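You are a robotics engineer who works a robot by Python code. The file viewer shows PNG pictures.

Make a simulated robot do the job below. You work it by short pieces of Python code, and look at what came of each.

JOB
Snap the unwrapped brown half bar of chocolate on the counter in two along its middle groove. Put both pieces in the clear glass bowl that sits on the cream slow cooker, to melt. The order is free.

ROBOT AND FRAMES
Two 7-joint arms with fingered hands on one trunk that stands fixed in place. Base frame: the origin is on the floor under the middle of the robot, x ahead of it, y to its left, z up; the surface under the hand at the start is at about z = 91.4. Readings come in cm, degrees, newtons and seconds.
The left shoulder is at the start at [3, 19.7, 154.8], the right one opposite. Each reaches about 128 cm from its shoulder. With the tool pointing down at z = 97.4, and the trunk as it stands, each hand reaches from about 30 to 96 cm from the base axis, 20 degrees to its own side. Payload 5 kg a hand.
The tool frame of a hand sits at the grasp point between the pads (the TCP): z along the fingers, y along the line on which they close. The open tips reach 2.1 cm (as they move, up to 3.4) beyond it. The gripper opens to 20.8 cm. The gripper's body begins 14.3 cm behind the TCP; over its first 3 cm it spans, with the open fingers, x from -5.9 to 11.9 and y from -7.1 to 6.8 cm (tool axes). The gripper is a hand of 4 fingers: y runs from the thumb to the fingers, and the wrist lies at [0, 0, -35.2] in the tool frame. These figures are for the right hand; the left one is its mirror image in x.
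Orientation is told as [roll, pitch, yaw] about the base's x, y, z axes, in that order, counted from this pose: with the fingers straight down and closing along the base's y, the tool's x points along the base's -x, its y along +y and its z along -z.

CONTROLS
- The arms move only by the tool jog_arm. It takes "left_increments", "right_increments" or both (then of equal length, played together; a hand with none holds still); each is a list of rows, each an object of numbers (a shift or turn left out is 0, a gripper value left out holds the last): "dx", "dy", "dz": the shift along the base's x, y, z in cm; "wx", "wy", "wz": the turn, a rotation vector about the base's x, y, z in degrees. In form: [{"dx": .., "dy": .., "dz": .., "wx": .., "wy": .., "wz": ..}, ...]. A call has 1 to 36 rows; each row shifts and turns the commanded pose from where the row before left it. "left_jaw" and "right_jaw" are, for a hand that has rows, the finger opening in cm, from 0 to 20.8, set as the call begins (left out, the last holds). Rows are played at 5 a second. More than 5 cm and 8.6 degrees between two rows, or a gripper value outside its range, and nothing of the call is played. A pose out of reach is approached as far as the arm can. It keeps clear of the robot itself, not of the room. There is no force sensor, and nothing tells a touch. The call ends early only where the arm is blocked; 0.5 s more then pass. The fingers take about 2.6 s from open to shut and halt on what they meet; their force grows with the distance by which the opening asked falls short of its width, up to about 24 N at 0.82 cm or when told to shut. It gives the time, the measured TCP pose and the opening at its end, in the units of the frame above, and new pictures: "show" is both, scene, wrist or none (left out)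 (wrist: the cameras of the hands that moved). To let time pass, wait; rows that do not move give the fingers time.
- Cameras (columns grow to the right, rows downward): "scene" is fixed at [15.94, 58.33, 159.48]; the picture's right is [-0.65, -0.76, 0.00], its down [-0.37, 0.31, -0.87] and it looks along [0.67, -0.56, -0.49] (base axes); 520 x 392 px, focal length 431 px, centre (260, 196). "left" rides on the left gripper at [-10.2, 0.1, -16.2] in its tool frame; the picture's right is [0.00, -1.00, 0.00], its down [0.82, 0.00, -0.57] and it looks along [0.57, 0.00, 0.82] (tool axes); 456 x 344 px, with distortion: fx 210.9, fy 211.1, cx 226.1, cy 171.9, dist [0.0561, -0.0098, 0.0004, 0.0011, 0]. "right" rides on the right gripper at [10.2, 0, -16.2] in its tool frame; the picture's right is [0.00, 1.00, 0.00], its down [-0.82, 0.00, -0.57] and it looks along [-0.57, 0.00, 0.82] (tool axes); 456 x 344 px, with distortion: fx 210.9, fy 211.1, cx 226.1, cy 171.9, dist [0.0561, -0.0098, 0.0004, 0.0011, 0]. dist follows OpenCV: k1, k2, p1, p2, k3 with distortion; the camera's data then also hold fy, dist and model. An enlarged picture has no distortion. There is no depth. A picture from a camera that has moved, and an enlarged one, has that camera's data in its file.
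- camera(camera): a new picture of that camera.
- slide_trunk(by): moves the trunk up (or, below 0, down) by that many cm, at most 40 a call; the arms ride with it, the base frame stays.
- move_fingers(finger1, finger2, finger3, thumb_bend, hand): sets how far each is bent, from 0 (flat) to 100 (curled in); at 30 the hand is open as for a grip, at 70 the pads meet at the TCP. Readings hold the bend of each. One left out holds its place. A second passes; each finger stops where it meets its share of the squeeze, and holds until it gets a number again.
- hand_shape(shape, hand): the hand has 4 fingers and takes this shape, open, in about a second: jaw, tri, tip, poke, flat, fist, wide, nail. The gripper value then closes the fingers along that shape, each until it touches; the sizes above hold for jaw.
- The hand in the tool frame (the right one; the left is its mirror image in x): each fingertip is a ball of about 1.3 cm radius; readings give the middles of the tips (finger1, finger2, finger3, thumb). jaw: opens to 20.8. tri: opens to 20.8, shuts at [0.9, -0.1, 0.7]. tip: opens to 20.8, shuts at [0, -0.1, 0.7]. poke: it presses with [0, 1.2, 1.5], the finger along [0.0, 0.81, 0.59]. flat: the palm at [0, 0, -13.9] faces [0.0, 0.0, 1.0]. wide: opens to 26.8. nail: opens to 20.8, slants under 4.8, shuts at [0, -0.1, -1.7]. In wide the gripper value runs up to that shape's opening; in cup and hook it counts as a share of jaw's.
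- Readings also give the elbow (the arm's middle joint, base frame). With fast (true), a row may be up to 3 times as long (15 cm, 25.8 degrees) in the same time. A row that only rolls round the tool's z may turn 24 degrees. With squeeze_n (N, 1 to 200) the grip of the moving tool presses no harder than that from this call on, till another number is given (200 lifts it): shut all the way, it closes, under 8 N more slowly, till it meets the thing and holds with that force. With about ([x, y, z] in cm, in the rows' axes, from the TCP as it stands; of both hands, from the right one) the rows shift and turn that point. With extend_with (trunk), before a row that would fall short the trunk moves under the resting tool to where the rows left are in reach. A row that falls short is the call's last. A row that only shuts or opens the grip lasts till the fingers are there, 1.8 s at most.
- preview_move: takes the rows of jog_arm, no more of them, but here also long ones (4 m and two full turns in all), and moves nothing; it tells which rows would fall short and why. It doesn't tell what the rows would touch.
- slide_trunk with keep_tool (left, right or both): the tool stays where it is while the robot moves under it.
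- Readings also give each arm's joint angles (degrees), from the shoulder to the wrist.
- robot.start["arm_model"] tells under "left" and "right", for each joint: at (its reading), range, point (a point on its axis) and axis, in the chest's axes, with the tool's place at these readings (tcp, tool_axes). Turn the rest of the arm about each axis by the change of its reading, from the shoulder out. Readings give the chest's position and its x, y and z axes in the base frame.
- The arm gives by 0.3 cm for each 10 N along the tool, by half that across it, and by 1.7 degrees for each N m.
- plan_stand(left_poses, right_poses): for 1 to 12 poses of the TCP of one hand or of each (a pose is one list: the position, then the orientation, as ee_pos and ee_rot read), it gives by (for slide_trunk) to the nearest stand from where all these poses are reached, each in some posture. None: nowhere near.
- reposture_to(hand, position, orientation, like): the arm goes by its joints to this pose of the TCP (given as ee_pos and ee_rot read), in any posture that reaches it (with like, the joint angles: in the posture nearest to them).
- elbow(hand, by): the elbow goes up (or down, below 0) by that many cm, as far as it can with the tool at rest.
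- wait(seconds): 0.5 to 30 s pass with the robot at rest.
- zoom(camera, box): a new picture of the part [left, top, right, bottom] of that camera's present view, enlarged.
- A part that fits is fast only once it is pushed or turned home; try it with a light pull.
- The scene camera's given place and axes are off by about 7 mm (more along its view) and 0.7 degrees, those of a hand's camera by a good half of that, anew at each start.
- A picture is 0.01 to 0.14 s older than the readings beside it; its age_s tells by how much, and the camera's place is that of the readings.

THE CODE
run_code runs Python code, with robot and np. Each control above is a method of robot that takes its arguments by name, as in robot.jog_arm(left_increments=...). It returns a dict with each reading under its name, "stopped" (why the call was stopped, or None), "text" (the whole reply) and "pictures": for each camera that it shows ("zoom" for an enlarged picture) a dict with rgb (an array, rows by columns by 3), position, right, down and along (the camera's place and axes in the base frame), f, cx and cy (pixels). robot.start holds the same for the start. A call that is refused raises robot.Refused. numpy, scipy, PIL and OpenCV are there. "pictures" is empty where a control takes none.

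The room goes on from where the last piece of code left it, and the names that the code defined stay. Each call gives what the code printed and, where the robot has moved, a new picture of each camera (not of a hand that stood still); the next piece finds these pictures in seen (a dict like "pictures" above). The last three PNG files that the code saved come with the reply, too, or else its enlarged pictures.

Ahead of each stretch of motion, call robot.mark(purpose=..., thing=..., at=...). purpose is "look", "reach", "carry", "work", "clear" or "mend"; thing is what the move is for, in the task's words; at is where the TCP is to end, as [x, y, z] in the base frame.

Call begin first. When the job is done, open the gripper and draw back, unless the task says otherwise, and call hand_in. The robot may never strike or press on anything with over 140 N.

Request:
begin()

```text
The code runs in /workdir/runs/start0.
time_s: 0.0
left_ee_pos: [64.37, 39.06, 139.82]
left_ee_rot: [0.0, 0.1, -0.1]
left_grip_width: 20.79
left_shape: jaw
left_bend: [30.0, 30.0, 30.0, 30.0]
left_fingertips: [[-3.72, 11.66, 0.78], [-0.06, 11.69, 0.79], [3.69, 11.72, 0.82], [-0.07, -11.99, 0.59]]
left_joint angles: [10.5, 20.6, 0.3, 97.7, -23.0, 59.9, 91.1]
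left_elbow: [23.54, 38.11, 194.3]
right_ee_pos: [69.66, -28.25, 130.34]
right_ee_rot: [0.0, 0.1, 0.0]
right_grip_width: 20.77
right_shape: jaw
right_bend: [30.0, 30.0, 30.0, 30.0]
right_fingertips: [[3.75, 11.56, 0.87], [0.0, 11.56, 0.95], [-3.66, 11.65, 0.91], [0.04, -11.86, 0.59]]
right_joint angles: [2.2, 32.6, -2.0, 96.7, -24.4, 51.8, -78.6]
right_elbow: [32.39, -33.96, 189.99]
trunk travel left (down, up): [-40.0, 9.0]
chest position: [0.48, 0.07, 154.66]
chest axes: [[1.0, 0.0002, -0.004], [-0.0002, 1.0, -0.0004], [0.004, 0.0004, 1.0]]
at 0 s; pictures: scene, right, left
```

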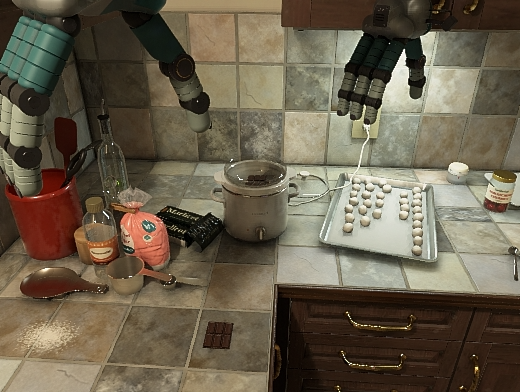

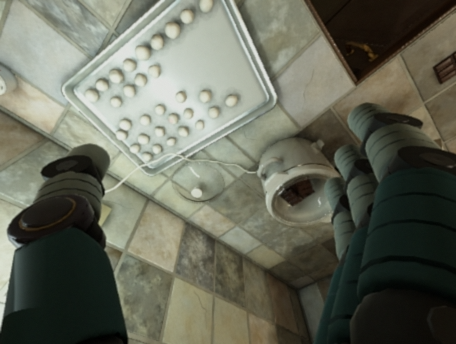

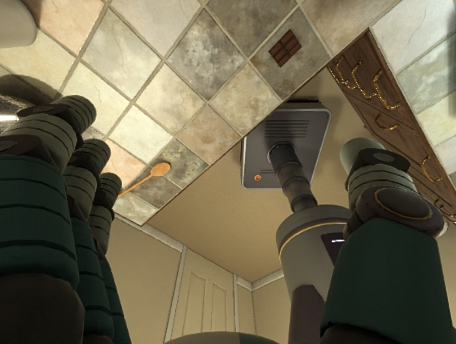

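```python
from PIL import Image
import cv2, json
print(robot.start.keys())
for k,p in robot.start['pictures'].items():
    print(k,{a:(np.round(b,4).tolist() if a!='rgb' and not isinstance(b,str) else None) for a,b in p.items()})
def save(p,name,s=1):
    im=Image.fromarray(np.asarray(p['rgb']).astype(np.uint8))
    if s!=1: im=im.resize((int(im.width*s),int(im.height*s)),Image.LANCZOS)
    im.save(name)
Z={}
Z['s_ch']=robot.zoom(camera='scene',box=[175,300,265,368])['pictures']['zoom']
Z['s_ck']=robot.zoom(camera='scene',box=[195,145,325,243])['pictures']['zoom']
Z['l_ch']=robot.zoom(camera='left',box=[245,18,325,78])['pictures']['zoom']
for k,p in Z.items():
    save(p,k+'.png'); print(k,p['rgb'].shape,{a:(np.round(b,4).tolist()) for a,b in p.items() if a!='rgb' and not isinstance(b,str)})
print(robot.start['arm_model'])
```

```text
dict_keys(['stopped', 'text', 'time_s', 'left_ee_pos', 'left_ee_rot', 'left_grip_width', 'left_shape', 'left_bend', 'left_fingertips', 'left_joint angles', 'left_elbow', 'right_ee_pos', 'right_ee_rot', 'right_grip_width', 'right_shape', 'right_bend', 'right_fingertips', 'right_joint angles', 'right_elbow', 'trunk travel left (down, up)', 'chest position', 'chest axes', 'pictures', 'arm_model'])
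scene {'position': [15.94, 58.33, 159.48], 'right': [-0.6456, -0.7637, 0.0], 'down': [-0.3723, 0.3148, -0.8731], 'along': [0.6667, -0.5637, -0.4875], 'f': 430.8, 'cx': 260.0, 'cy': 196.0, 'age_s': 0.098, 'rgb': None}
right {'position': [59.61, -28.24, 146.58], 'right': [0.0046, 1.0, -0.0], 'down': [0.8212, -0.0037, 0.5706], 'along': [0.5706, -0.0026, -0.8212], 'f': 210.9, 'cx': 226.1, 'cy': 171.9, 'fy': 211.1, 'dist': [0.0561, -0.0098, 0.0004, 0.0011, 0.0], 'model': None, 'age_s': 0.049, 'rgb': None}
left {'position': [74.64, 39.11, 155.99], 'right': [0.0066, -1.0, 0.0002], 'down': [-0.8198, -0.0053, 0.5726], 'along': [-0.5726, -0.0039, -0.8198], 'f': 210.9, 'cx': 226.1, 'cy': 171.9, 'fy': 211.1, 'dist': [0.0561, -0.0098, 0.0004, 0.0011, 0.0], 'model': None, 'age_s': 0.028, 'rgb': None}
s_ch (392, 520, 3) {'position': [15.94, 58.33, 159.48], 'right': [-0.6456, -0.7637, 0.0], 'down': [-0.3723, 0.3148, -0.8731], 'along': [0.6667, -0.5637, -0.4875], 'f': 2483.4, 'cx': 490.6, 'cy': -599.5, 'age_s': 0.098}
s_ck (392, 520, 3) {'position': [15.94, 58.33, 159.48], 'right': [-0.6456, -0.7637, 0.0], 'down': [-0.3723, 0.3148, -0.8731], 'along': [0.6667, -0.5637, -0.4875], 'f': 1723.2, 'cx': 260.0, 'cy': 204.0, 'age_s': 0.098}
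l_ch (347, 456, 3) {'position': [74.64, 39.11, 155.99], 'right': [0.0066, -1.0, 0.0002], 'down': [-0.8198, -0.0053, 0.5726], 'along': [-0.5726, -0.0039, -0.8198], 'f': 1226.6, 'cx': -106.7, 'cy': 876.3, 'age_s': 0.028}
{'left': {'at': [10.48, 20.57, 0.3, 97.75, -23.05, 59.91, 91.14], 'range': [[-129.0, 129.0], [-84.0, 118.0], [-147.0, 147.0], [2.0, 147.0], [-164.0, 164.0], [-115.0, 115.0], [-172.0, 172.0]], 'point': [[2.45, 13.53, -16.53], [2.38, 19.62, 0.19], [7.3, 25.09, 12.52], [22.73, 37.98, 39.64], [37.0, 39.39, 36.08], [63.08, 38.89, 21.21], [63.13, 38.89, 14.21]], 'axis': [[-0.0037, 0.3425, 0.9395], [-0.1805, 0.9238, -0.3375], [-0.3421, -0.3807, -0.8591], [-0.1758, 0.924, -0.3395], [-0.8685, 0.0168, 0.4954], [0.0197, 0.9998, 0.0006], [-0.0069, -0.0005, 1.0]], 'slides': [False, False, False, False, False, False, False], 'tcp': [63.33, 38.91, -14.01], 'tool_axes': [[-1.0, -0.0001, -0.0069], [-0.0001, 1.0, 0.0005], [0.0069, 0.0005, -1.0]]}, 'right': {'at': [2.23, 32.56, -1.99, 96.69, -24.35, 51.8, -78.55], 'range': [[-129.0, 129.0], [-84.0, 118.0], [-147.0, 147.0], [2.0, 147.0], [-164.0, 164.0], [-115.0, 115.0], [-172.0, 172.0]], 'point': [[2.45, -13.64, -16.54], [2.39, -19.75, 0.17], [10.06, -24.19, 11.46], [31.59, -34.01, 35.54], [45.25, -33.06, 29.98], [68.5, -28.36, 11.57], [68.55, -28.36, 4.57]], 'axis': [[0.0037, 0.3433, -0.9392], [0.0375, 0.9385, 0.3432], [0.5346, -0.309, 0.7866], [0.0668, 0.9433, 0.3252], [0.7744, 0.1565, -0.613], [-0.1986, 0.9801, -0.0007], [0.0069, 0.0007, -1.0]], 'slides': [False, False, False, False, False, False, False], 'tcp': [68.75, -28.34, -23.64], 'tool_axes': [[-1.0, -0.0001, -0.0069], [-0.0001, 1.0, 0.0007], [0.0069, 0.0007, -1.0]]}}
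at 0 s; pictures: s_ch.png, s_ck.png, l_ch.png
```

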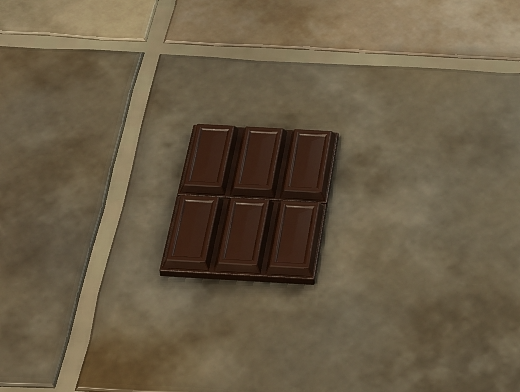

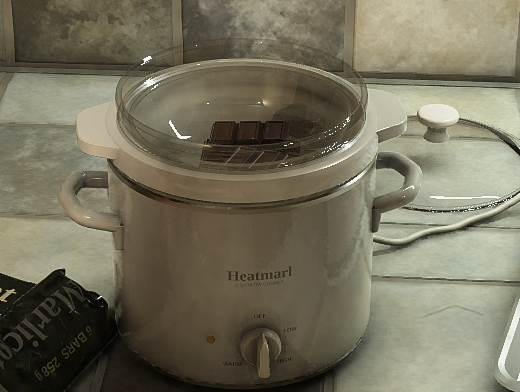

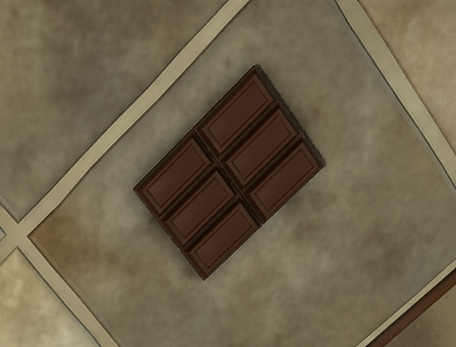

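```python
def ray(p,u,v):
    x=(u-p['cx'])/p['f']; y=(v-p['cy'])/p.get('fy',p['f'])
    if p.get('dist') is not None:
        K=np.array([[p['f'],0,p['cx']],[0,p.get('fy',p['f']),p['cy']],[0,0,1]])
        x,y=cv2.undistortPoints(np.array([[[u,v]]],float),K,np.array(p['dist']))[0,0]
    d=np.array(p['along'])+x*np.array(p['right'])+y*np.array(p['down'])
    return np.array(p['position']),d/np.linalg.norm(d)
def onz(p,u,v,z):
    o,d=ray(p,u,v); return o+d*(z-o[2])/d[2]
def tri(*obs):
    A=np.zeros((3,3));b=np.zeros(3);R=[]
    for p,u,v in obs:
        o,d=ray(p,u,v);M=np.eye(3)-np.outer(d,d);A+=M;b+=M@o;R.append((M,o))
    x=np.linalg.solve(A,b);return x,[float(np.linalg.norm(M@(x-o))) for M,o in R]
def proj(p,X):
    d=np.array(X,float)-np.array(p['position']);z=d@np.array(p['along'])
    x=d@np.array(p['right'])/z;y=d@np.array(p['down'])/z
    if p.get('dist') is not None:
        k1,k2,p1,p2,k3=p['dist'];r2=x*x+y*y;f=1+k1*r2+k2*r2*r2+k3*r2**3
        x,y=x*f+2*p1*x*y+p2*(r2+2*x*x),y*f+p1*(r2+2*y*y)+2*p2*x*y
    return np.array([p['cx']+p['f']*x,p['cy']+p.get('fy',p['f'])*y])
np.set_printoptions(precision=2,suppress=True)
sc=[(193,125),(339,132),(315,278),(160,270)]
lc=[(256,66),(325,165),(204,279),(134,189)]
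for a,b in zip(sc,lc):
    print(onz(Z['s_ch'],*a,92.0),onz(Z['l_ch'],*b,92.0),tri((Z['s_ch'],*a),(Z['l_ch'],*b)))
S=robot.start['pictures']
for k in S: save(S[k],k+'0.png',2.2)
print('edge scene',[onz(S['scene'],*a,91.4) for a in [(276,285),(272,390),(500,295)]])
print('edge left',[onz(S['left'],*a,91.4) for a in [(366,28),(245,135),(143,224),(450,190)]])
Z['r_ck']=robot.zoom(camera='right',box=[245,125,365,235])['pictures']['zoom']
```

```text
[73.71 23.75 92.  ] [73.09 23.29 92.  ] (array([73.19, 23.74, 92.59]), [0.29991838627067474, 0.2999183862706693])
[69.99 19.88 92.  ] [69.37 19.51 92.  ] (array([69.49, 19.95, 92.61]), [0.2515005123002488, 0.2515005123002641])
[65.18 24.55 92.  ] [64.64 24.28 92.  ] (array([64.78, 24.6 , 92.51]), [0.2012439467650843, 0.20124394676508045])
[68.88 28.4  92.  ] [68.36 28.05 92.  ] (array([68.48, 28.36, 92.47]), [0.23977546763453816, 0.23977546763455732])
edge scene [array([73.62,  4.61, 91.4 ]), array([53.13, 24.07, 91.4 ]), array([ 37.85, -32.37,  91.4 ])]
edge left [array([72.95,  4.68, 91.4 ]), array([44.51, 32.62, 91.4 ]), array([ 1.01, 75.66, 91.4 ]), array([ 21.79, -45.67,  91.4 ])]
at 0 s; pictures: scene0.png, right0.png, left0.png
```

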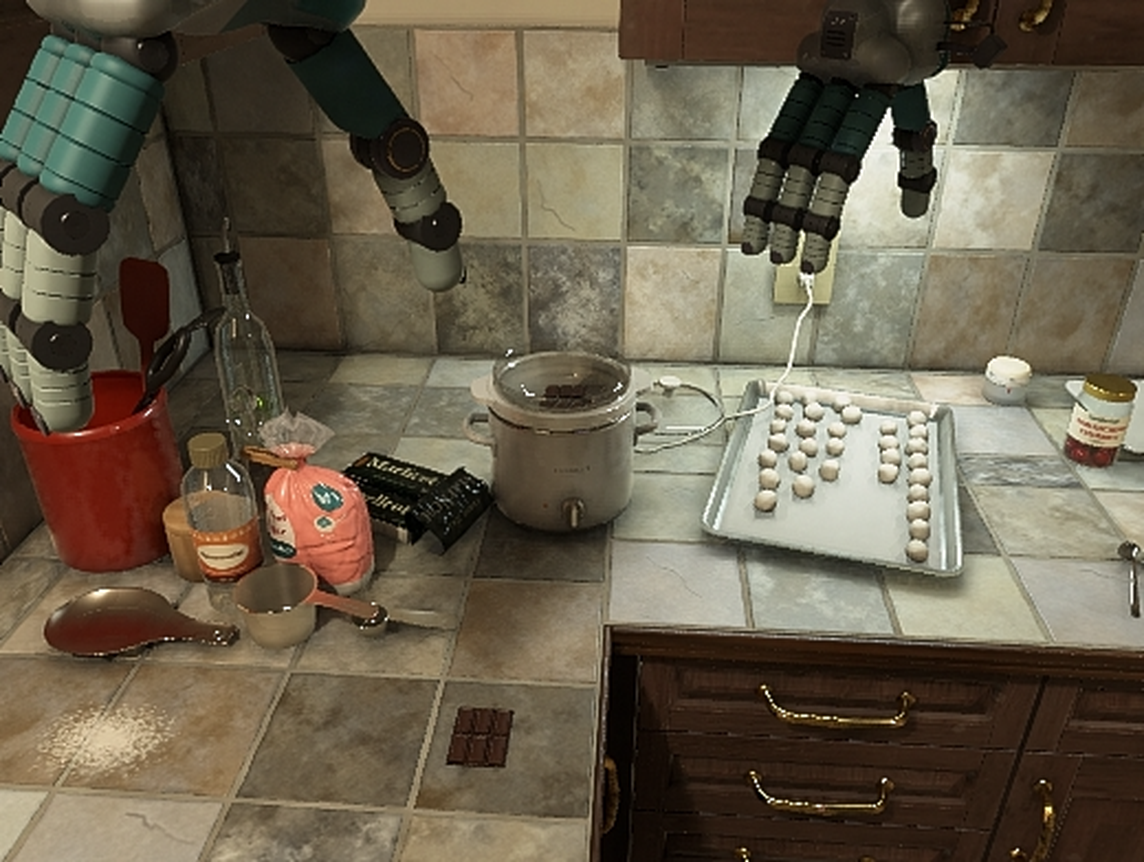

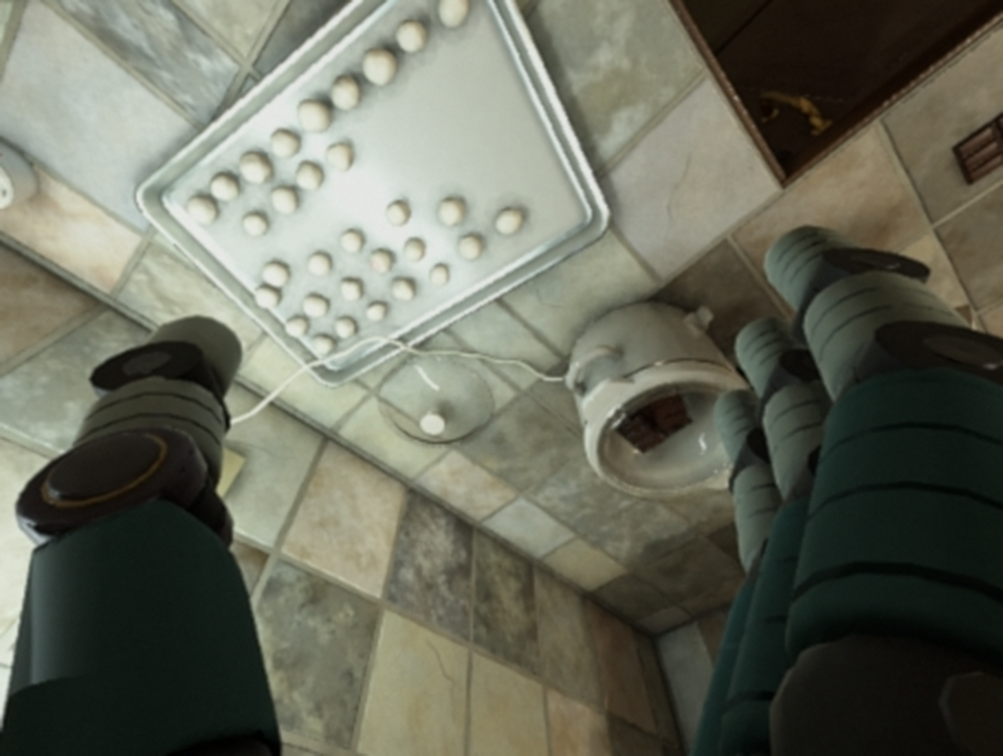

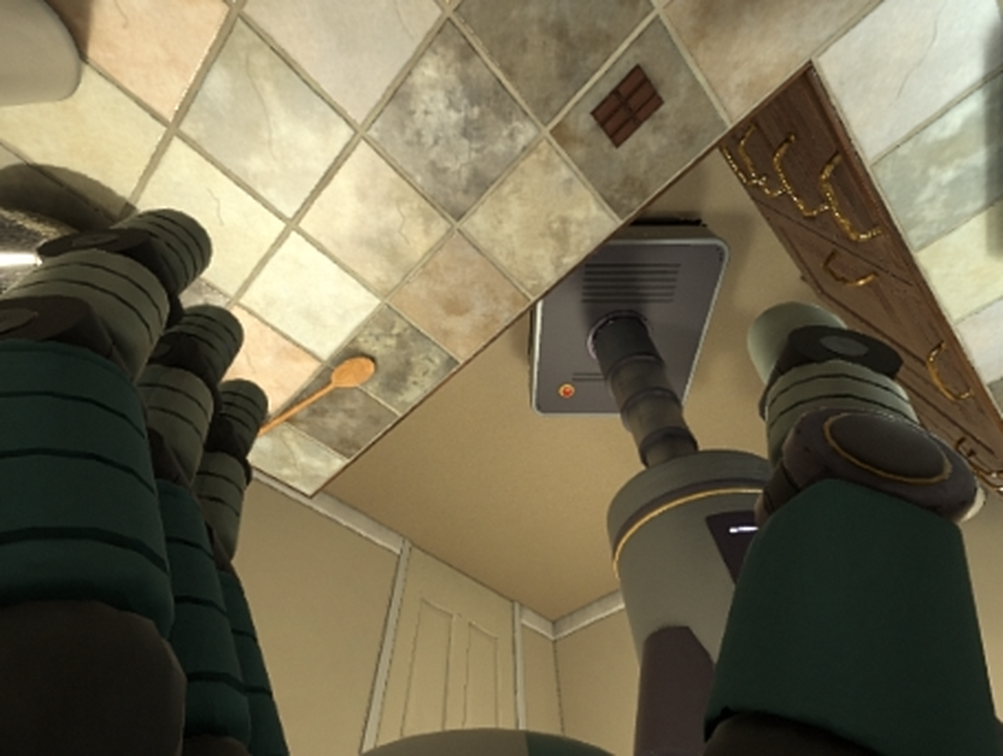

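```python
Z['s_edge']=robot.zoom(camera='scene',box=[235,270,345,353])['pictures']['zoom']
Z['s_rh']=robot.zoom(camera='scene',box=[300,0,470,128])['pictures']['zoom']
Z['l_edge']=robot.zoom(camera='left',box=[280,15,400,105])['pictures']['zoom']
for k in ['s_edge','s_rh','l_edge']: save(Z[k],k+'.png',1.6)
```

```text
at 0 s; pictures: s_edge.png, s_rh.png, l_edge.png
```

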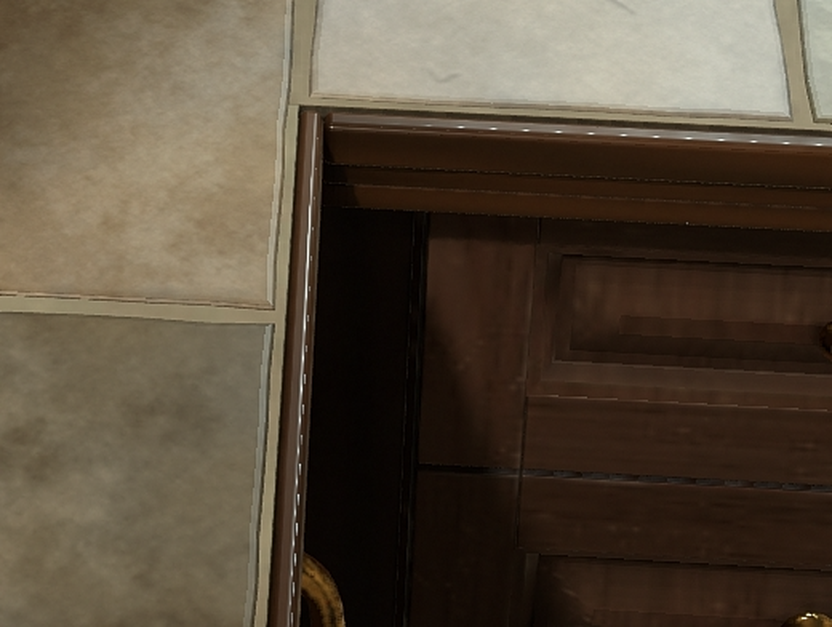

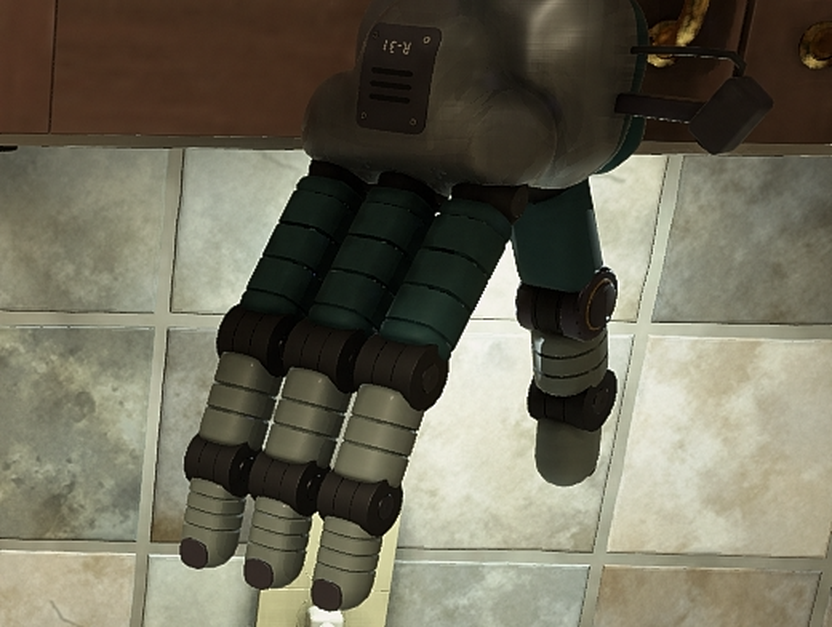

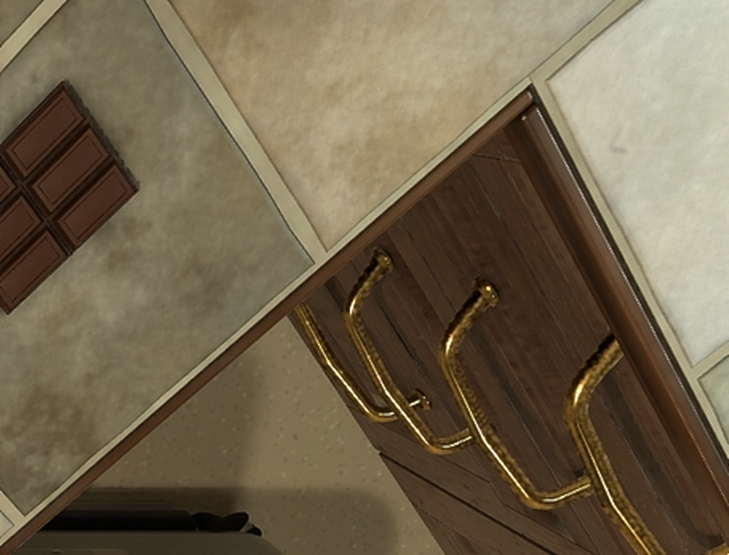

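```python
Z['s_lh']=robot.zoom(camera='scene',box=[110,0,290,136])['pictures']['zoom']
Z['r_ch']=robot.zoom(camera='right',box=[340,20,456,108])['pictures']['zoom']
for k in ['s_lh','r_ck','r_ch']: save(Z[k],k+'.png',1.6)
```

```text
at 0 s; pictures: s_lh.png, r_ck.png, r_ch.png
```

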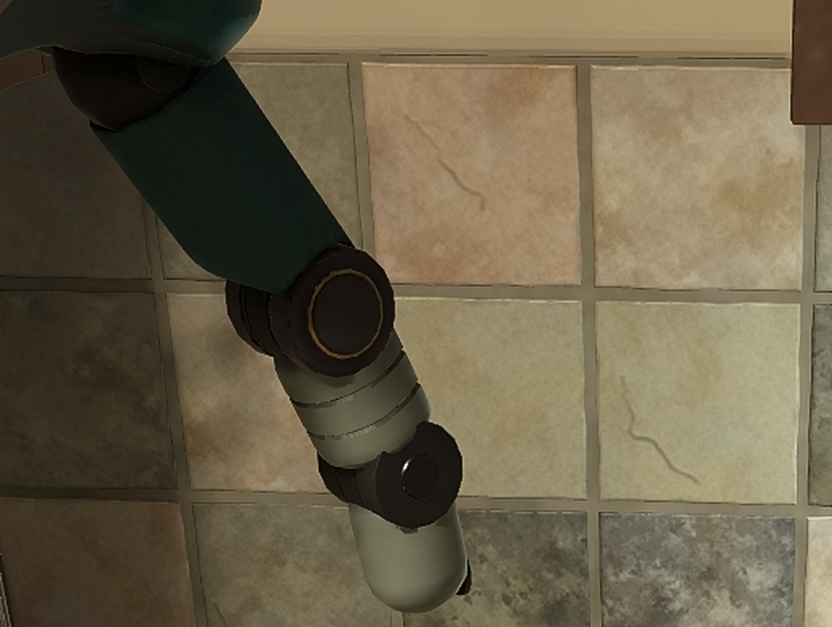

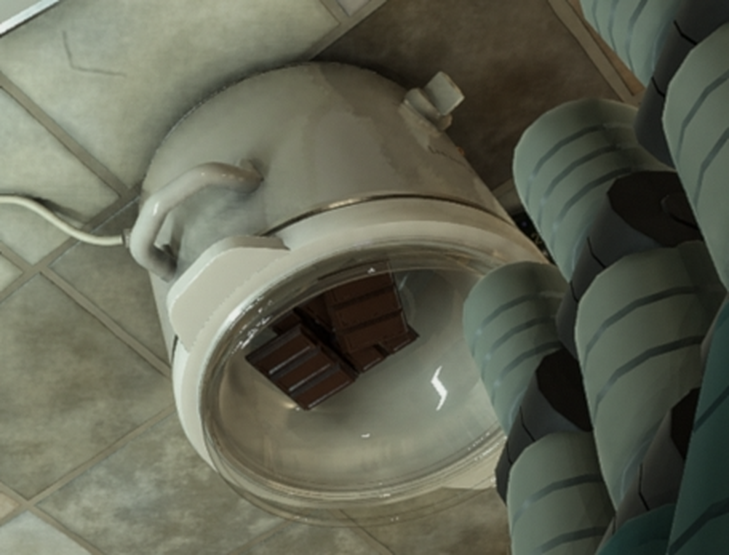

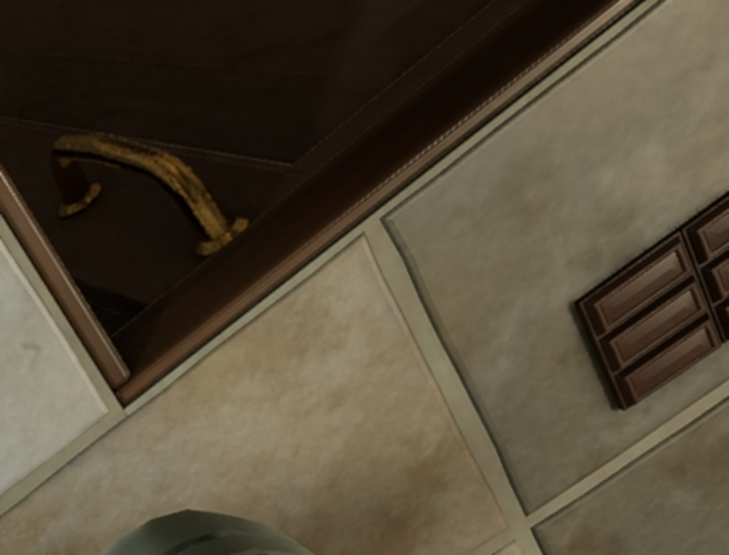

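```python
q=1.6
def ob(k,u,v): return (Z[k],u/q,v/q)
print('corner',tri(ob('s_edge',299,105),ob('l_edge',531,85),ob('r_ch',125,409)))
print('corner on z',[onz(*o,91.4) for o in (ob('s_edge',299,105),ob('l_edge',531,85),ob('r_ch',125,409))])
print('trim corner on z',[onz(*o,91.2) for o in (ob('s_edge',324,122),ob('l_edge',523,112),ob('r_ch',117,388))])
print('grout',tri(ob('s_edge',281,316),ob('l_edge',323,258),ob('r_ch',372,222)))
print('grout on z',[onz(*o,91.4) for o in (ob('s_edge',281,316),ob('l_edge',323,258),ob('r_ch',372,222))])
print('choc c',tri((Z['s_ch'],339,132),(Z['l_ch'],325,165),ob('r_ch',578,301)))
print('choc c',tri((Z['s_ch'],193,125),(Z['l_ch'],256,66),ob('r_ch',618,405)))
print('knob',tri((Z['s_ck'],263,345),ob('r_ck',440,85)))
print('piece in bowl',tri((Z['s_ck'],287,121),ob('r_ck',247,357)),tri((Z['s_ck'],212,122),ob('r_ck',305,410)))
from scipy.optimize import least_squares
# bowl rim
sp=[(115,97),(140,62),(190,43),(241,37),(300,45),(345,65),(368,97),(345,135),(241,165),(140,137)]
rp=[(203,440),(220,485),(270,513),(340,526),(410,518),(470,497),(215,375),(260,320),(330,272),(400,250)]
def res(x):
    r=[]
    for u,v in sp: P=onz(Z['s_ck'],u,v,x[2]); r.append(np.hypot(*(P[:2]-x[:2]))-x[3])
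    for u,v in rp[:6]: P=onz(Z['r_ck'],u/q,v/q,x[2]); r.append(np.hypot(*(P[:2]-x[:2]))-x[3])
    return r
s=least_squares(res,[90,-5,108,8]);print(s.x,s.fun)
save(Z['s_ck'],'a.png',2.2);save(Z['r_ck'],'b.png',2.2)
print('cab corner',onz(S['scene'],281,28,137))
```

```text
corner (array([73.38,  4.15, 91.1 ]), [0.9331324289524632, 0.30507496634522435, 0.693729946198283])
corner on z [array([74.13,  4.61, 91.4 ]), array([73.09,  4.24, 91.4 ]), array([72.76,  3.4 , 91.4 ])]
trim corner on z [array([73.2 ,  4.39, 91.2 ]), array([72.16,  4.11, 91.2 ]), array([72.04,  2.94, 91.2 ])]
grout (array([66.95, 10.8 , 91.16]), [0.8057409566428745, 0.1696810908948297, 0.6741628887595281])
grout on z [array([67.64, 11.14, 91.4 ]), array([66.81, 10.87, 91.4 ]), array([66.37, 10.1 , 91.4 ])]
choc c (array([69.51, 19.4 , 91.48]), [0.7967859005735264, 0.19376009001093172, 0.6480053396373945])
choc c (array([73.3 , 23.18, 91.27]), [0.896204275325249, 0.24047521776107866, 0.7102469048519544])
knob (array([86.66, -2.97, 95.69]), [1.2715278709170235, 1.2715278709170343])
piece in bowl (array([ 97.45, -13.8 , 104.68]), [0.8584635911870444, 0.858463591187044]) (array([101.41, -10.05, 104.38]), [0.7364887755460015, 0.7364887755459839])
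[ 95.98  -8.39 109.52   8.76] [ 0.22  0.71  1.08  1.18  0.47 -0.4  -0.81 -0.39  1.02  0.38  0.19  0.14
 -0.51 -0.95 -1.19 -1.15]
cab corner [135.27 -52.33 137.  ]
at 0 s; pictures: a.png, b.png
```

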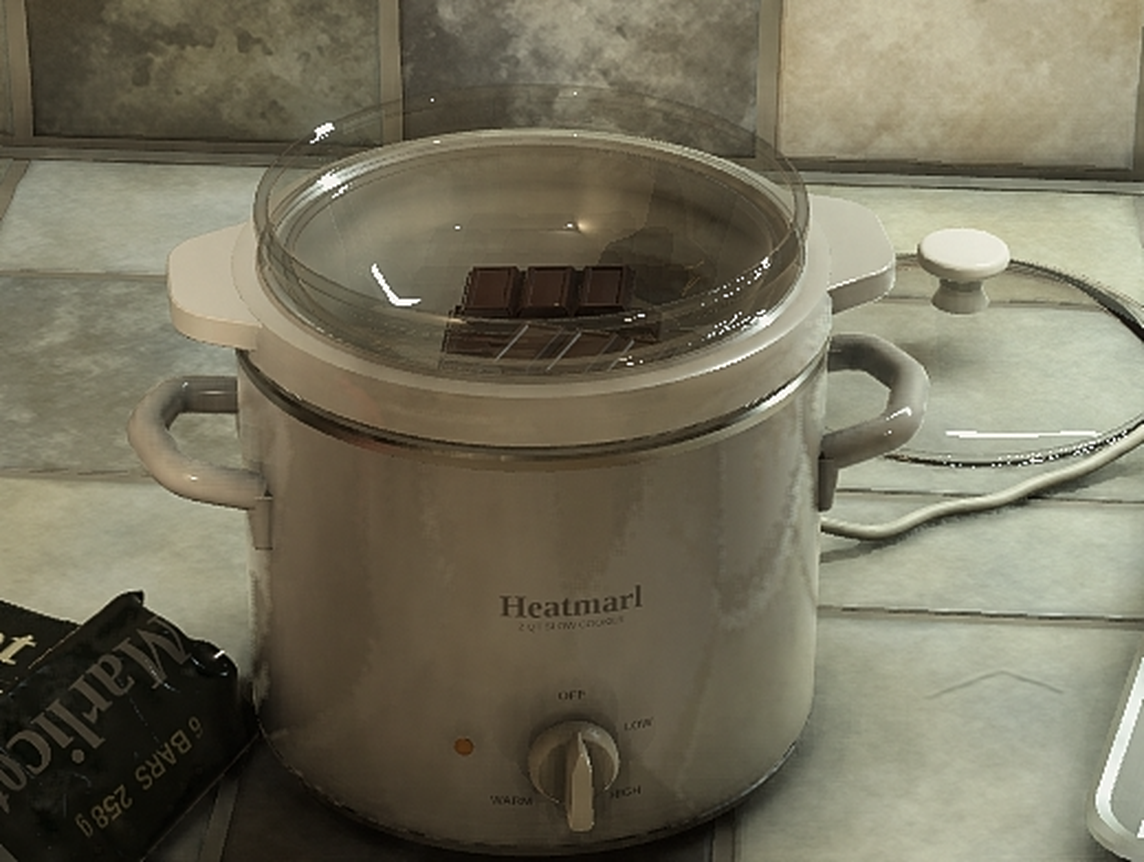

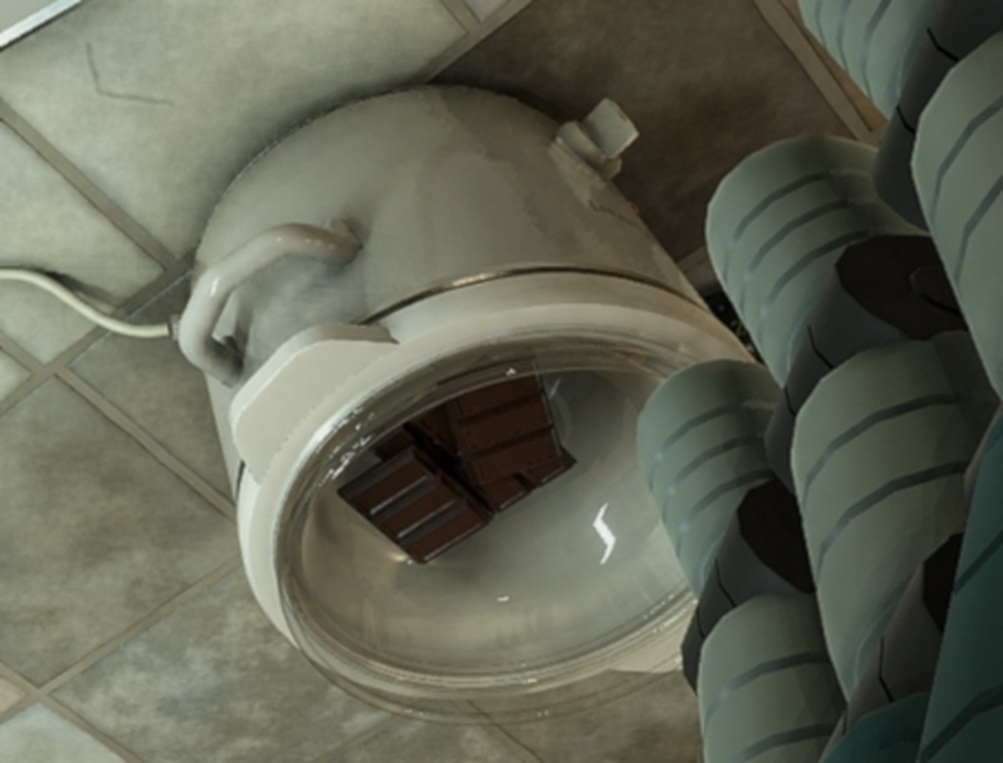

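```python
from scipy.spatial.transform import Rotation as Rot, Slerp
R0=np.diag([-1.,1,-1])
def Rof(rpy): return Rot.from_euler('xyz',rpy,degrees=True).as_matrix()@R0
def rpyof(R): return Rot.from_matrix(R@R0.T).as_euler('xyz',degrees=True)
def Rax(y,z):
    z=np.array(z,float);z/=np.linalg.norm(z);y=np.array(y,float);y-=z*(y@z);y/=np.linalg.norm(y);return np.c_[np.cross(y,z),y,z]
def rv(v): return Rot.from_rotvec(np.array(v,float),degrees=True).as_matrix()
AM=robot.start['arm_model']
def fk(h,qq,st):
    m=AM[h];R=np.eye(3);t=np.zeros(3);pts=[]
    for i in range(7):
        p=np.array(m['point'][i]);a=np.array(m['axis'][i]);a/=np.linalg.norm(a)
        pts.append(R@p+t)
        Ri=rv(a*(qq[i]-m['at'][i]));t=R@(p-Ri@p)+t;R=R@Ri
    C=np.array(st['chest axes']).T;c=np.array(st['chest position'])
    return c+C@(R@np.array(m['tcp'])+t),C@R@np.array(m['tool_axes']).T,[c+C@p for p in pts]
st=robot.start
print(fk('left',st['left_joint angles'],st)[0],fk('right',st['right_joint angles'],st)[0])
th=np.radians(45.5);N=np.array([np.cos(th),np.sin(th),0]);E=np.array([-np.sin(th),np.cos(th),0]);UP=np.array([0,0,1.])
CORNER=np.array([73.1,4.2,91.4])
def rows(P0,Ra,P1,Rb,n=None,step=4.0,ang=7.5):
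    P0=np.array(P0,float);P1=np.array(P1,float)
    w=Rot.from_matrix(Rb@Ra.T).as_rotvec(degrees=True)
    if n is None: n=max(1,int(np.ceil(max(np.linalg.norm(P1-P0)/step,np.linalg.norm(w)/ang))))
    d=(P1-P0)/n;w=w/n
    return [dict(dx=float(d[0]),dy=float(d[1]),dz=float(d[2]),wx=float(w[0]),wy=float(w[1]),wz=float(w[2])) for _ in range(n)]
G=CORNER+E*22
print('snap at',G)
for name,y in (('fingers top',UP),('thumb top',-UP)):
    Rr=Rax(y,N);print(name,rpyof(Rr))
    r=robot.preview_move(right_increments=rows(st['right_ee_pos'],Rof(st['right_ee_rot']),G-N*10,Rr,n=20)+rows(G-N*10,Rr,G-N*2,Rr,n=2))
    print(r['text'])
    print(robot.plan_stand(right_poses=[list(map(float,np.r_[G-N*2,rpyof(Rr)]))])['text'])
```

```text
[ 63.78  38.99 140.38] [ 69.13 -28.25 130.72]
snap at [57.41 19.62 91.4 ]
fingers top [ 90.    0.  -44.5]
every row is in reach
right fingertips at the last pose, as now bent (base frame): [[54.0, 21.5, 103.0], [56.7, 18.9, 103.0], [59.3, 16.3, 103.0], [56.5, 18.6, 79.5]]
by: 0.0
thumb top [-90.    0.  135.5]
right hand would fall short: row 17, 18, 19, 20 (row 17: joint 2, 6 at its end (1 is at the shoulder); short by 1.0 cm and 3.0 degrees; another posture of the arm reaches the last pose; with extend_with the robot looks for a place from which the rows are in reach)
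right fingertips at the last pose, as now bent (base frame): [[59.3, 16.3, 79.8], [56.7, 18.9, 79.8], [54.0, 21.4, 79.8], [56.5, 18.7, 103.3]]
by: 0.0
at 0 s; pictures: scene
```

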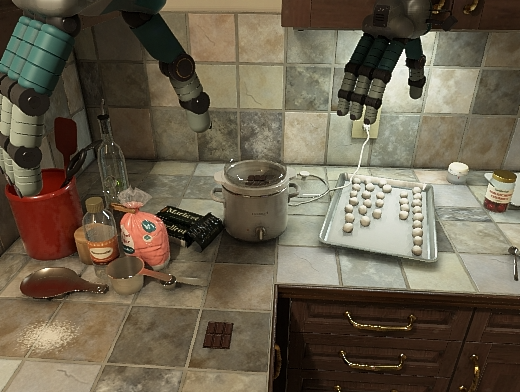

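```python
def en(P): d=np.array(P)-CORNER; return np.array([d@E,d@N,P[2]])
def W(e,n,z): P=CORNER+E*e+N*n; P[2]=z; return P
for nm,uv,z in [('cup',(125,272),95),('cup handle',(172,281),94),('spoon',(200,283),92),('rest',(105,288),93),('rest2',(55,283),93),('bag',(145,240),98),('wrap',(205,235),94),('bottle top',(110,100),122),('flour',(50,335),91.4)]:
    P=onz(S['scene'],*uv,z);print(nm,P,en(P))
def path(poses,n=None,step=4.3,ang=7.6,ease=True):
    # poses: list of (P,R); smooth rows through them
    Ps=np.array([p for p,_ in poses],float);Rs=Rot.from_matrix([r for _,r in poses])
    L=[max(np.linalg.norm(Ps[i+1]-Ps[i])/step,np.degrees((Rs[i+1]*Rs[i].inv()).magnitude())/ang,1e-3) for i in range(len(Ps)-1)]
    s=np.r_[0,np.cumsum(L)]
    if n is None: n=int(np.ceil(s[-1]))+(2 if ease and s[-1]>2 else 0)
    w=np.ones(n)
    if ease and n>=5: w[0]=w[-1]=0.35;w[1]=w[-2]=0.75
    t=np.clip(np.r_[0,np.cumsum(w)]/w.sum()*s[-1],0,s[-1])
    PP=np.c_[[np.interp(t,s,Ps[:,k]) for k in range(3)]].T;RR=Slerp(s,Rs)(t)
    out=[]
    for i in range(n):
        d=PP[i+1]-PP[i];v=(RR[i+1]*RR[i].inv()).as_rotvec(degrees=True)
        out.append(dict(dx=float(d[0]),dy=float(d[1]),dz=float(d[2]),wx=float(v[0]),wy=float(v[1]),wz=float(v[2])))
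    return out
def cur(h,r=None):
    r=r or st; return np.array(r[h+'_ee_pos']),Rof(r[h+'_ee_rot'])
def tips(h,r=None):
    P,R=cur(h,r); return np.array([P+R@np.array(t) for t in (r or st)[h+'_fingertips']])
def show(r,hs=('left','right')):
    print('t',r.get('time_s'),'stopped',r.get('stopped'))
    for h in hs:
        print(h,r[h+'_ee_pos'],en(np.array(r[h+'_ee_pos'])),r[h+'_ee_rot'],'w',r[h+'_grip_width'],'bend',r[h+'_bend'],'\n  tips',r[h+'_fingertips'],'\n  q',r[h+'_joint angles'],'elbow',r[h+'_elbow'])
cs=np.array([onz(Z['l_ch'],*b,91.75) for b in lc]);CB=cs.mean(0);ax=(cs[0]+cs[1]-cs[2]-cs[3])/2
print(CB,en(CB),np.linalg.norm(ax),np.degrees(np.arctan2(ax[1],ax[0])),np.linalg.norm((cs[0]+cs[3]-cs[1]-cs[2])/2))
ax/=np.linalg.norm(ax)
PA=CB+ax*2.0;RL=Rof([0,0,-45]);RR_=Rax(UP,N)
Lp=[cur('left'),(np.r_[PA[:2],101.0],RL)];Rp=[cur('right'),(W(17,-13,92.0),RR_)]
rr=path(Rp);lr=path(Lp,n=len(rr));print(len(rr))
print(robot.preview_move(left_increments=lr,right_increments=rr)['text'])
```

```text
cup [96.68 31.31 95.  ] [ 2.18 35.86 95.  ]
cup handle [87.91 24.03 94.  ] [ 3.34 24.52 94.  ]
spoon [85.21 18.3  92.  ] [ 1.25 18.55 92.  ]
rest [96.77 36.46 93.  ] [ 5.73 39.6  93.  ]
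rest2 [105.95  44.64  93.  ] [ 4.92 51.86 93.  ]
bag [101.34  23.4   98.  ] [-6.69 33.48 98.  ]
wrap [98.63  7.74 94.  ] [-15.73  20.42  94.  ]
bottle top [140.62  11.25 122.  ] [-43.21  52.35 122.  ]
flour [92.17 50.38 91.4 ] [18.77 46.3  91.4 ]
[68.84 23.72 91.75] [16.72 10.94 91.75] 6.736934085175347 -45.19409773812899 5.321869403255385
15
every row is in reach
left fingertips at the last pose, as now bent (base frame): [[81.1, 27.9, 100.5], [78.5, 30.5, 100.4], [75.9, 33.1, 100.4], [61.8, 13.7, 100.6]]
right fingertips at the last pose, as now bent (base frame): [[49.8, 10.1, 103.7], [52.5, 7.5, 103.7], [55.1, 4.9, 103.7], [52.3, 7.2, 80.2]]
at 0 s; pictures: scene
```

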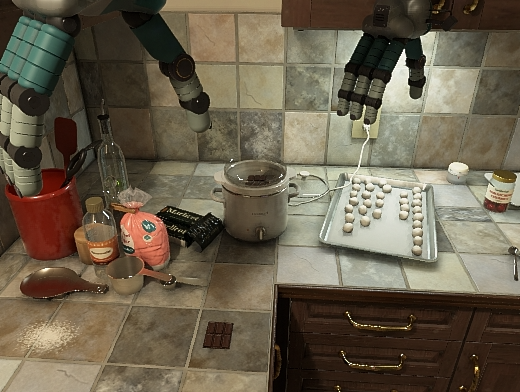

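```python
robot.mark(purpose='reach',thing='half bar of chocolate',at=[float(PA[0]),float(PA[1]),93.0])
st=robot.hand_shape(shape='nail',hand='left')
st=robot.hand_shape(shape='tip',hand='right')
show(st)
Lp=[cur('left'),(np.r_[PA[:2],100.0],RL)];Rp=[cur('right'),(W(17,-13,92.0),RR_)]
rr=path(Rp);lr=path(Lp,n=len(rr))
st=robot.jog_arm(left_increments=lr,right_increments=rr,left_jaw=6.8,right_jaw=3.0)
show(st);print(tips('left'),tips('right'))
```

```text
t 1.8 stopped None
left [64.34, 39.04, 139.79] [ 30.67  18.71 139.79] [0.0, 0.1, -0.1] w 20.8 bend [0.0, 30.0, 0.0, 30.0] 
  tips [[-3.7, 16.39, -2.05], [-0.06, 11.69, 0.79], [3.72, 16.46, -2.04], [0.01, -11.93, 0.61]] 
  q [10.5, 20.6, 0.3, 97.8, -23.0, 59.9, 91.1] elbow [23.54, 38.11, 194.3]
right [69.71, -28.22, 130.3] [-20.31 -25.5  130.3 ] [0.0, 0.1, 0.0] w 20.77 bend [1.0, 30.0, 1.0, 22.0] 
  tips [[3.71, 16.16, -1.76], [0.0, 11.56, 0.95], [-3.69, 16.18, -1.87], [-0.03, -11.98, 0.56]] 
  q [2.3, 32.6, -1.9, 96.6, -24.3, 51.9, -78.6] elbow [32.39, -33.96, 189.99]
t 7.2 stopped None
left [70.09, 22.35, 100.26] [ 14.87  10.84 100.26] [0.2, -0.1, -44.5] w 6.81 bend [0.0, 58.0, 0.0, 54.0] 
  tips [[-3.62, 16.24, -1.99], [0.02, 4.7, 0.37], [3.66, 16.3, -1.95], [0.02, -4.86, 0.25]] 
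  q [7.4, 59.4, -0.2, 94.0, -42.0, 30.3, 75.1] elbow [45.97, 32.13, 172.35]
right [51.77, 6.74, 92.25] [ 16.99 -13.14  92.25] [89.9, -0.2, -44.6] w 3.06 bend [0.0, 64.0, 0.0, 64.0] 
  tips [[3.73, 16.43, -2.04], [0.03, 2.85, 0.82], [-3.73, 16.37, -2.03], [-0.05, -3.07, 0.59]] 
  q [53.0, 106.3, 8.2, 98.4, -88.8, -66.4, -40.3] elbow [30.52, -46.64, 126.15]
[[ 84.05  31.39 102.31]
 [ 73.37  25.72  99.91]
 [ 78.9   36.54 102.26]
 [ 66.67  18.9   99.99]] [[ 47.66   7.97 108.67]
 [ 52.32   7.36  95.1 ]
 [ 52.98   2.74 108.64]
 [ 52.22   7.11  89.18]]
at 7 s; pictures: scene, right, left
```

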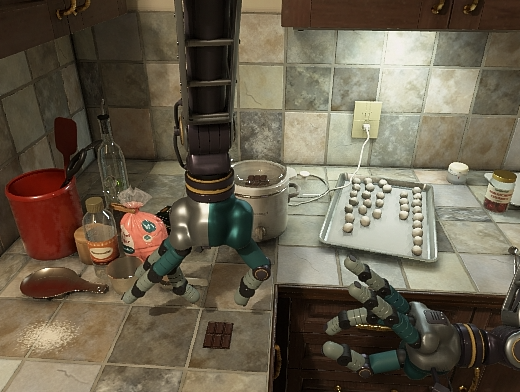

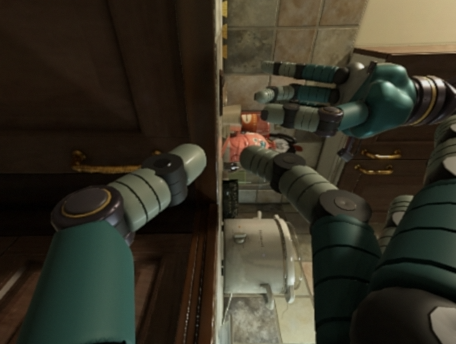

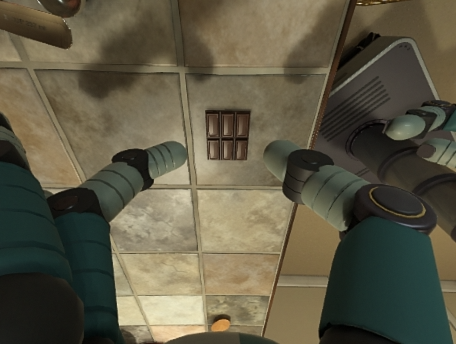

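```python
V1=dict(seen)
def zm(name,cam,box,s=2):
    Z[name]=robot.zoom(camera=cam,box=box)['pictures']['zoom'];save(Z[name],name+'.png',s);return Z[name]
zm('l1','left',[148,70,308,190]);zm('r1','right',[195,65,295,140]);zm('s1','scene',[150,255,290,360])
print({k:v for k,v in Z['r1'].items() if k!='rgb'})
```

```text
{'position': array([33.24,  2.26, 92.29]), 'right': array([0., 0., 1.]), 'down': array([ 0.18, -0.98,  0.  ]), 'along': array([ 0.98,  0.18, -0.  ]), 'f': 967.6, 'cx': 142.3, 'cy': 487.8, 'age_s': 0.019}
at 7 s; pictures: l1.png, r1.png, s1.png
```

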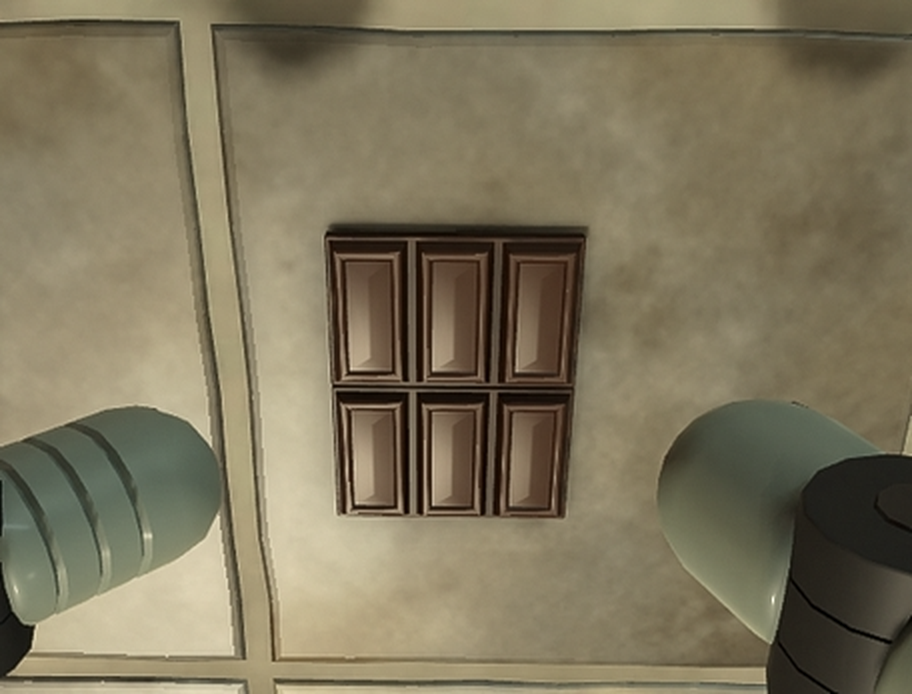

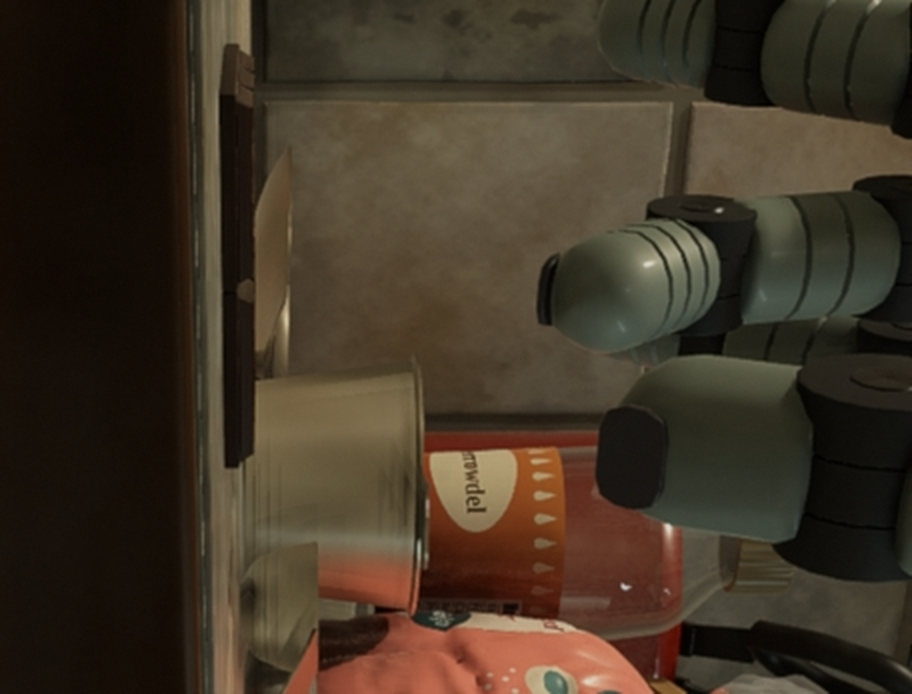

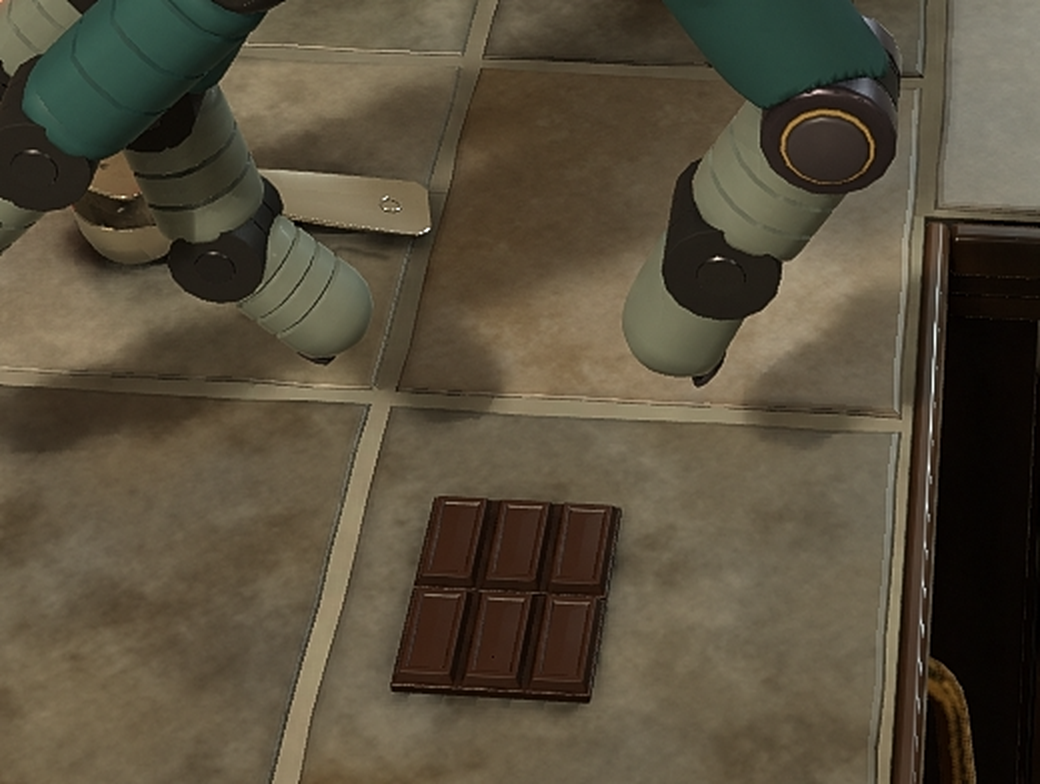

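```python
def o2(k,u,v,s=2): return (Z[k],u/s,v/s)
T=tips('left')
print('tips proj l1',[proj(Z['l1'],t)*2 for t in T[[1,3]]],'radius',[2*Z['l1']['f']*1.3/((t-Z['l1']['position'])@Z['l1']['along']) for t in T[[1,3]]])
print('tips proj r1',[proj(Z['r1'],t)*2 for t in T[[1,3]]])
print('tips proj s1',[proj(Z['s1'],t)*2 for t in T[[1,3]]])
l1c=[(325,236),(586,236),(565,517),(337,516)]
for a,b in zip(l1c,lc):
    print(en(onz(*o2('l1',*a),91.75)),tri(o2('l1',*a),(Z['l_ch'],*b)))
print('groove',en(onz(*o2('l1',331,386),91.75)),en(onz(*o2('l1',575,388),91.75)))
def onn(p,u,v,n):
    o,d=ray(p,u,v); return o+d*(n-(o-CORNER)@N)/(d@N)
for uv in [(221,97),(238,97),(252,103),(225,466),(241,466),(254,458)]: print(uv,en(onn(*o2('r1',*uv),8.3)))
print('edge',en(onn(*o2('r1',189,300),0)))
def overlay(name,pts,s=2,r=None,out=None):
    im=np.array(Image.open(name+'.png').convert('RGB'));p=Z[name]
    for t in pts:
        c=proj(p,t)*s+(s-1)/2*0;rad=3 if r is None else s*p['f']*r/((t-p['position'])@p['along'])
        cv2.circle(im,(int(round(c[0])),int(round(c[1]))),int(rad),(255,0,0),1)
    Image.fromarray(im).save(out or name+'o.png')
for k in ['l1','r1','s1']: overlay(k,T[[1,3]],r=1.3)
```

```text
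tips proj l1 [array([157.01, 514.03]), array([753.93, 519.48])] radius [np.float64(80.97203369357722), np.float64(81.36331686874843)]
tips proj r1 [array([623.1 , 278.92]), array([701.31, 422.45])]
tips proj s1 [array([362.8 , 324.14]), array([717.97, 340.36])]
[13.12 13.45 91.75] (array([73.08, 23.12, 91.3 ]), [0.010976555668865547, 0.01097655566883358])
[13.1   8.04 91.75] (array([69.25, 19.23, 91.16]), [0.054545915225284826, 0.05454591522525748])
[19.93  8.07 91.75] (array([64.46, 24.09, 91.41]), [0.0984352768647654, 0.09843527686476816])
[19.93 13.53 91.75] (array([68.29, 27.95, 91.49]), [0.01786063792624664, 0.01786063792623529])
groove [16.52 13.5  91.75] [16.55  8.05 91.75]
(221, 97) [20.05  8.3  91.12]
(238, 97) [20.05  8.3  91.42]
(252, 103) [19.95  8.3  91.67]
(225, 466) [13.2   8.3  91.06]
(241, 466) [13.2   8.3  91.39]
(254, 458) [13.37  8.3  91.65]
edge [18.8  -0.   90.85]
at 7 s; pictures: l1o.png, r1o.png, s1o.png
```

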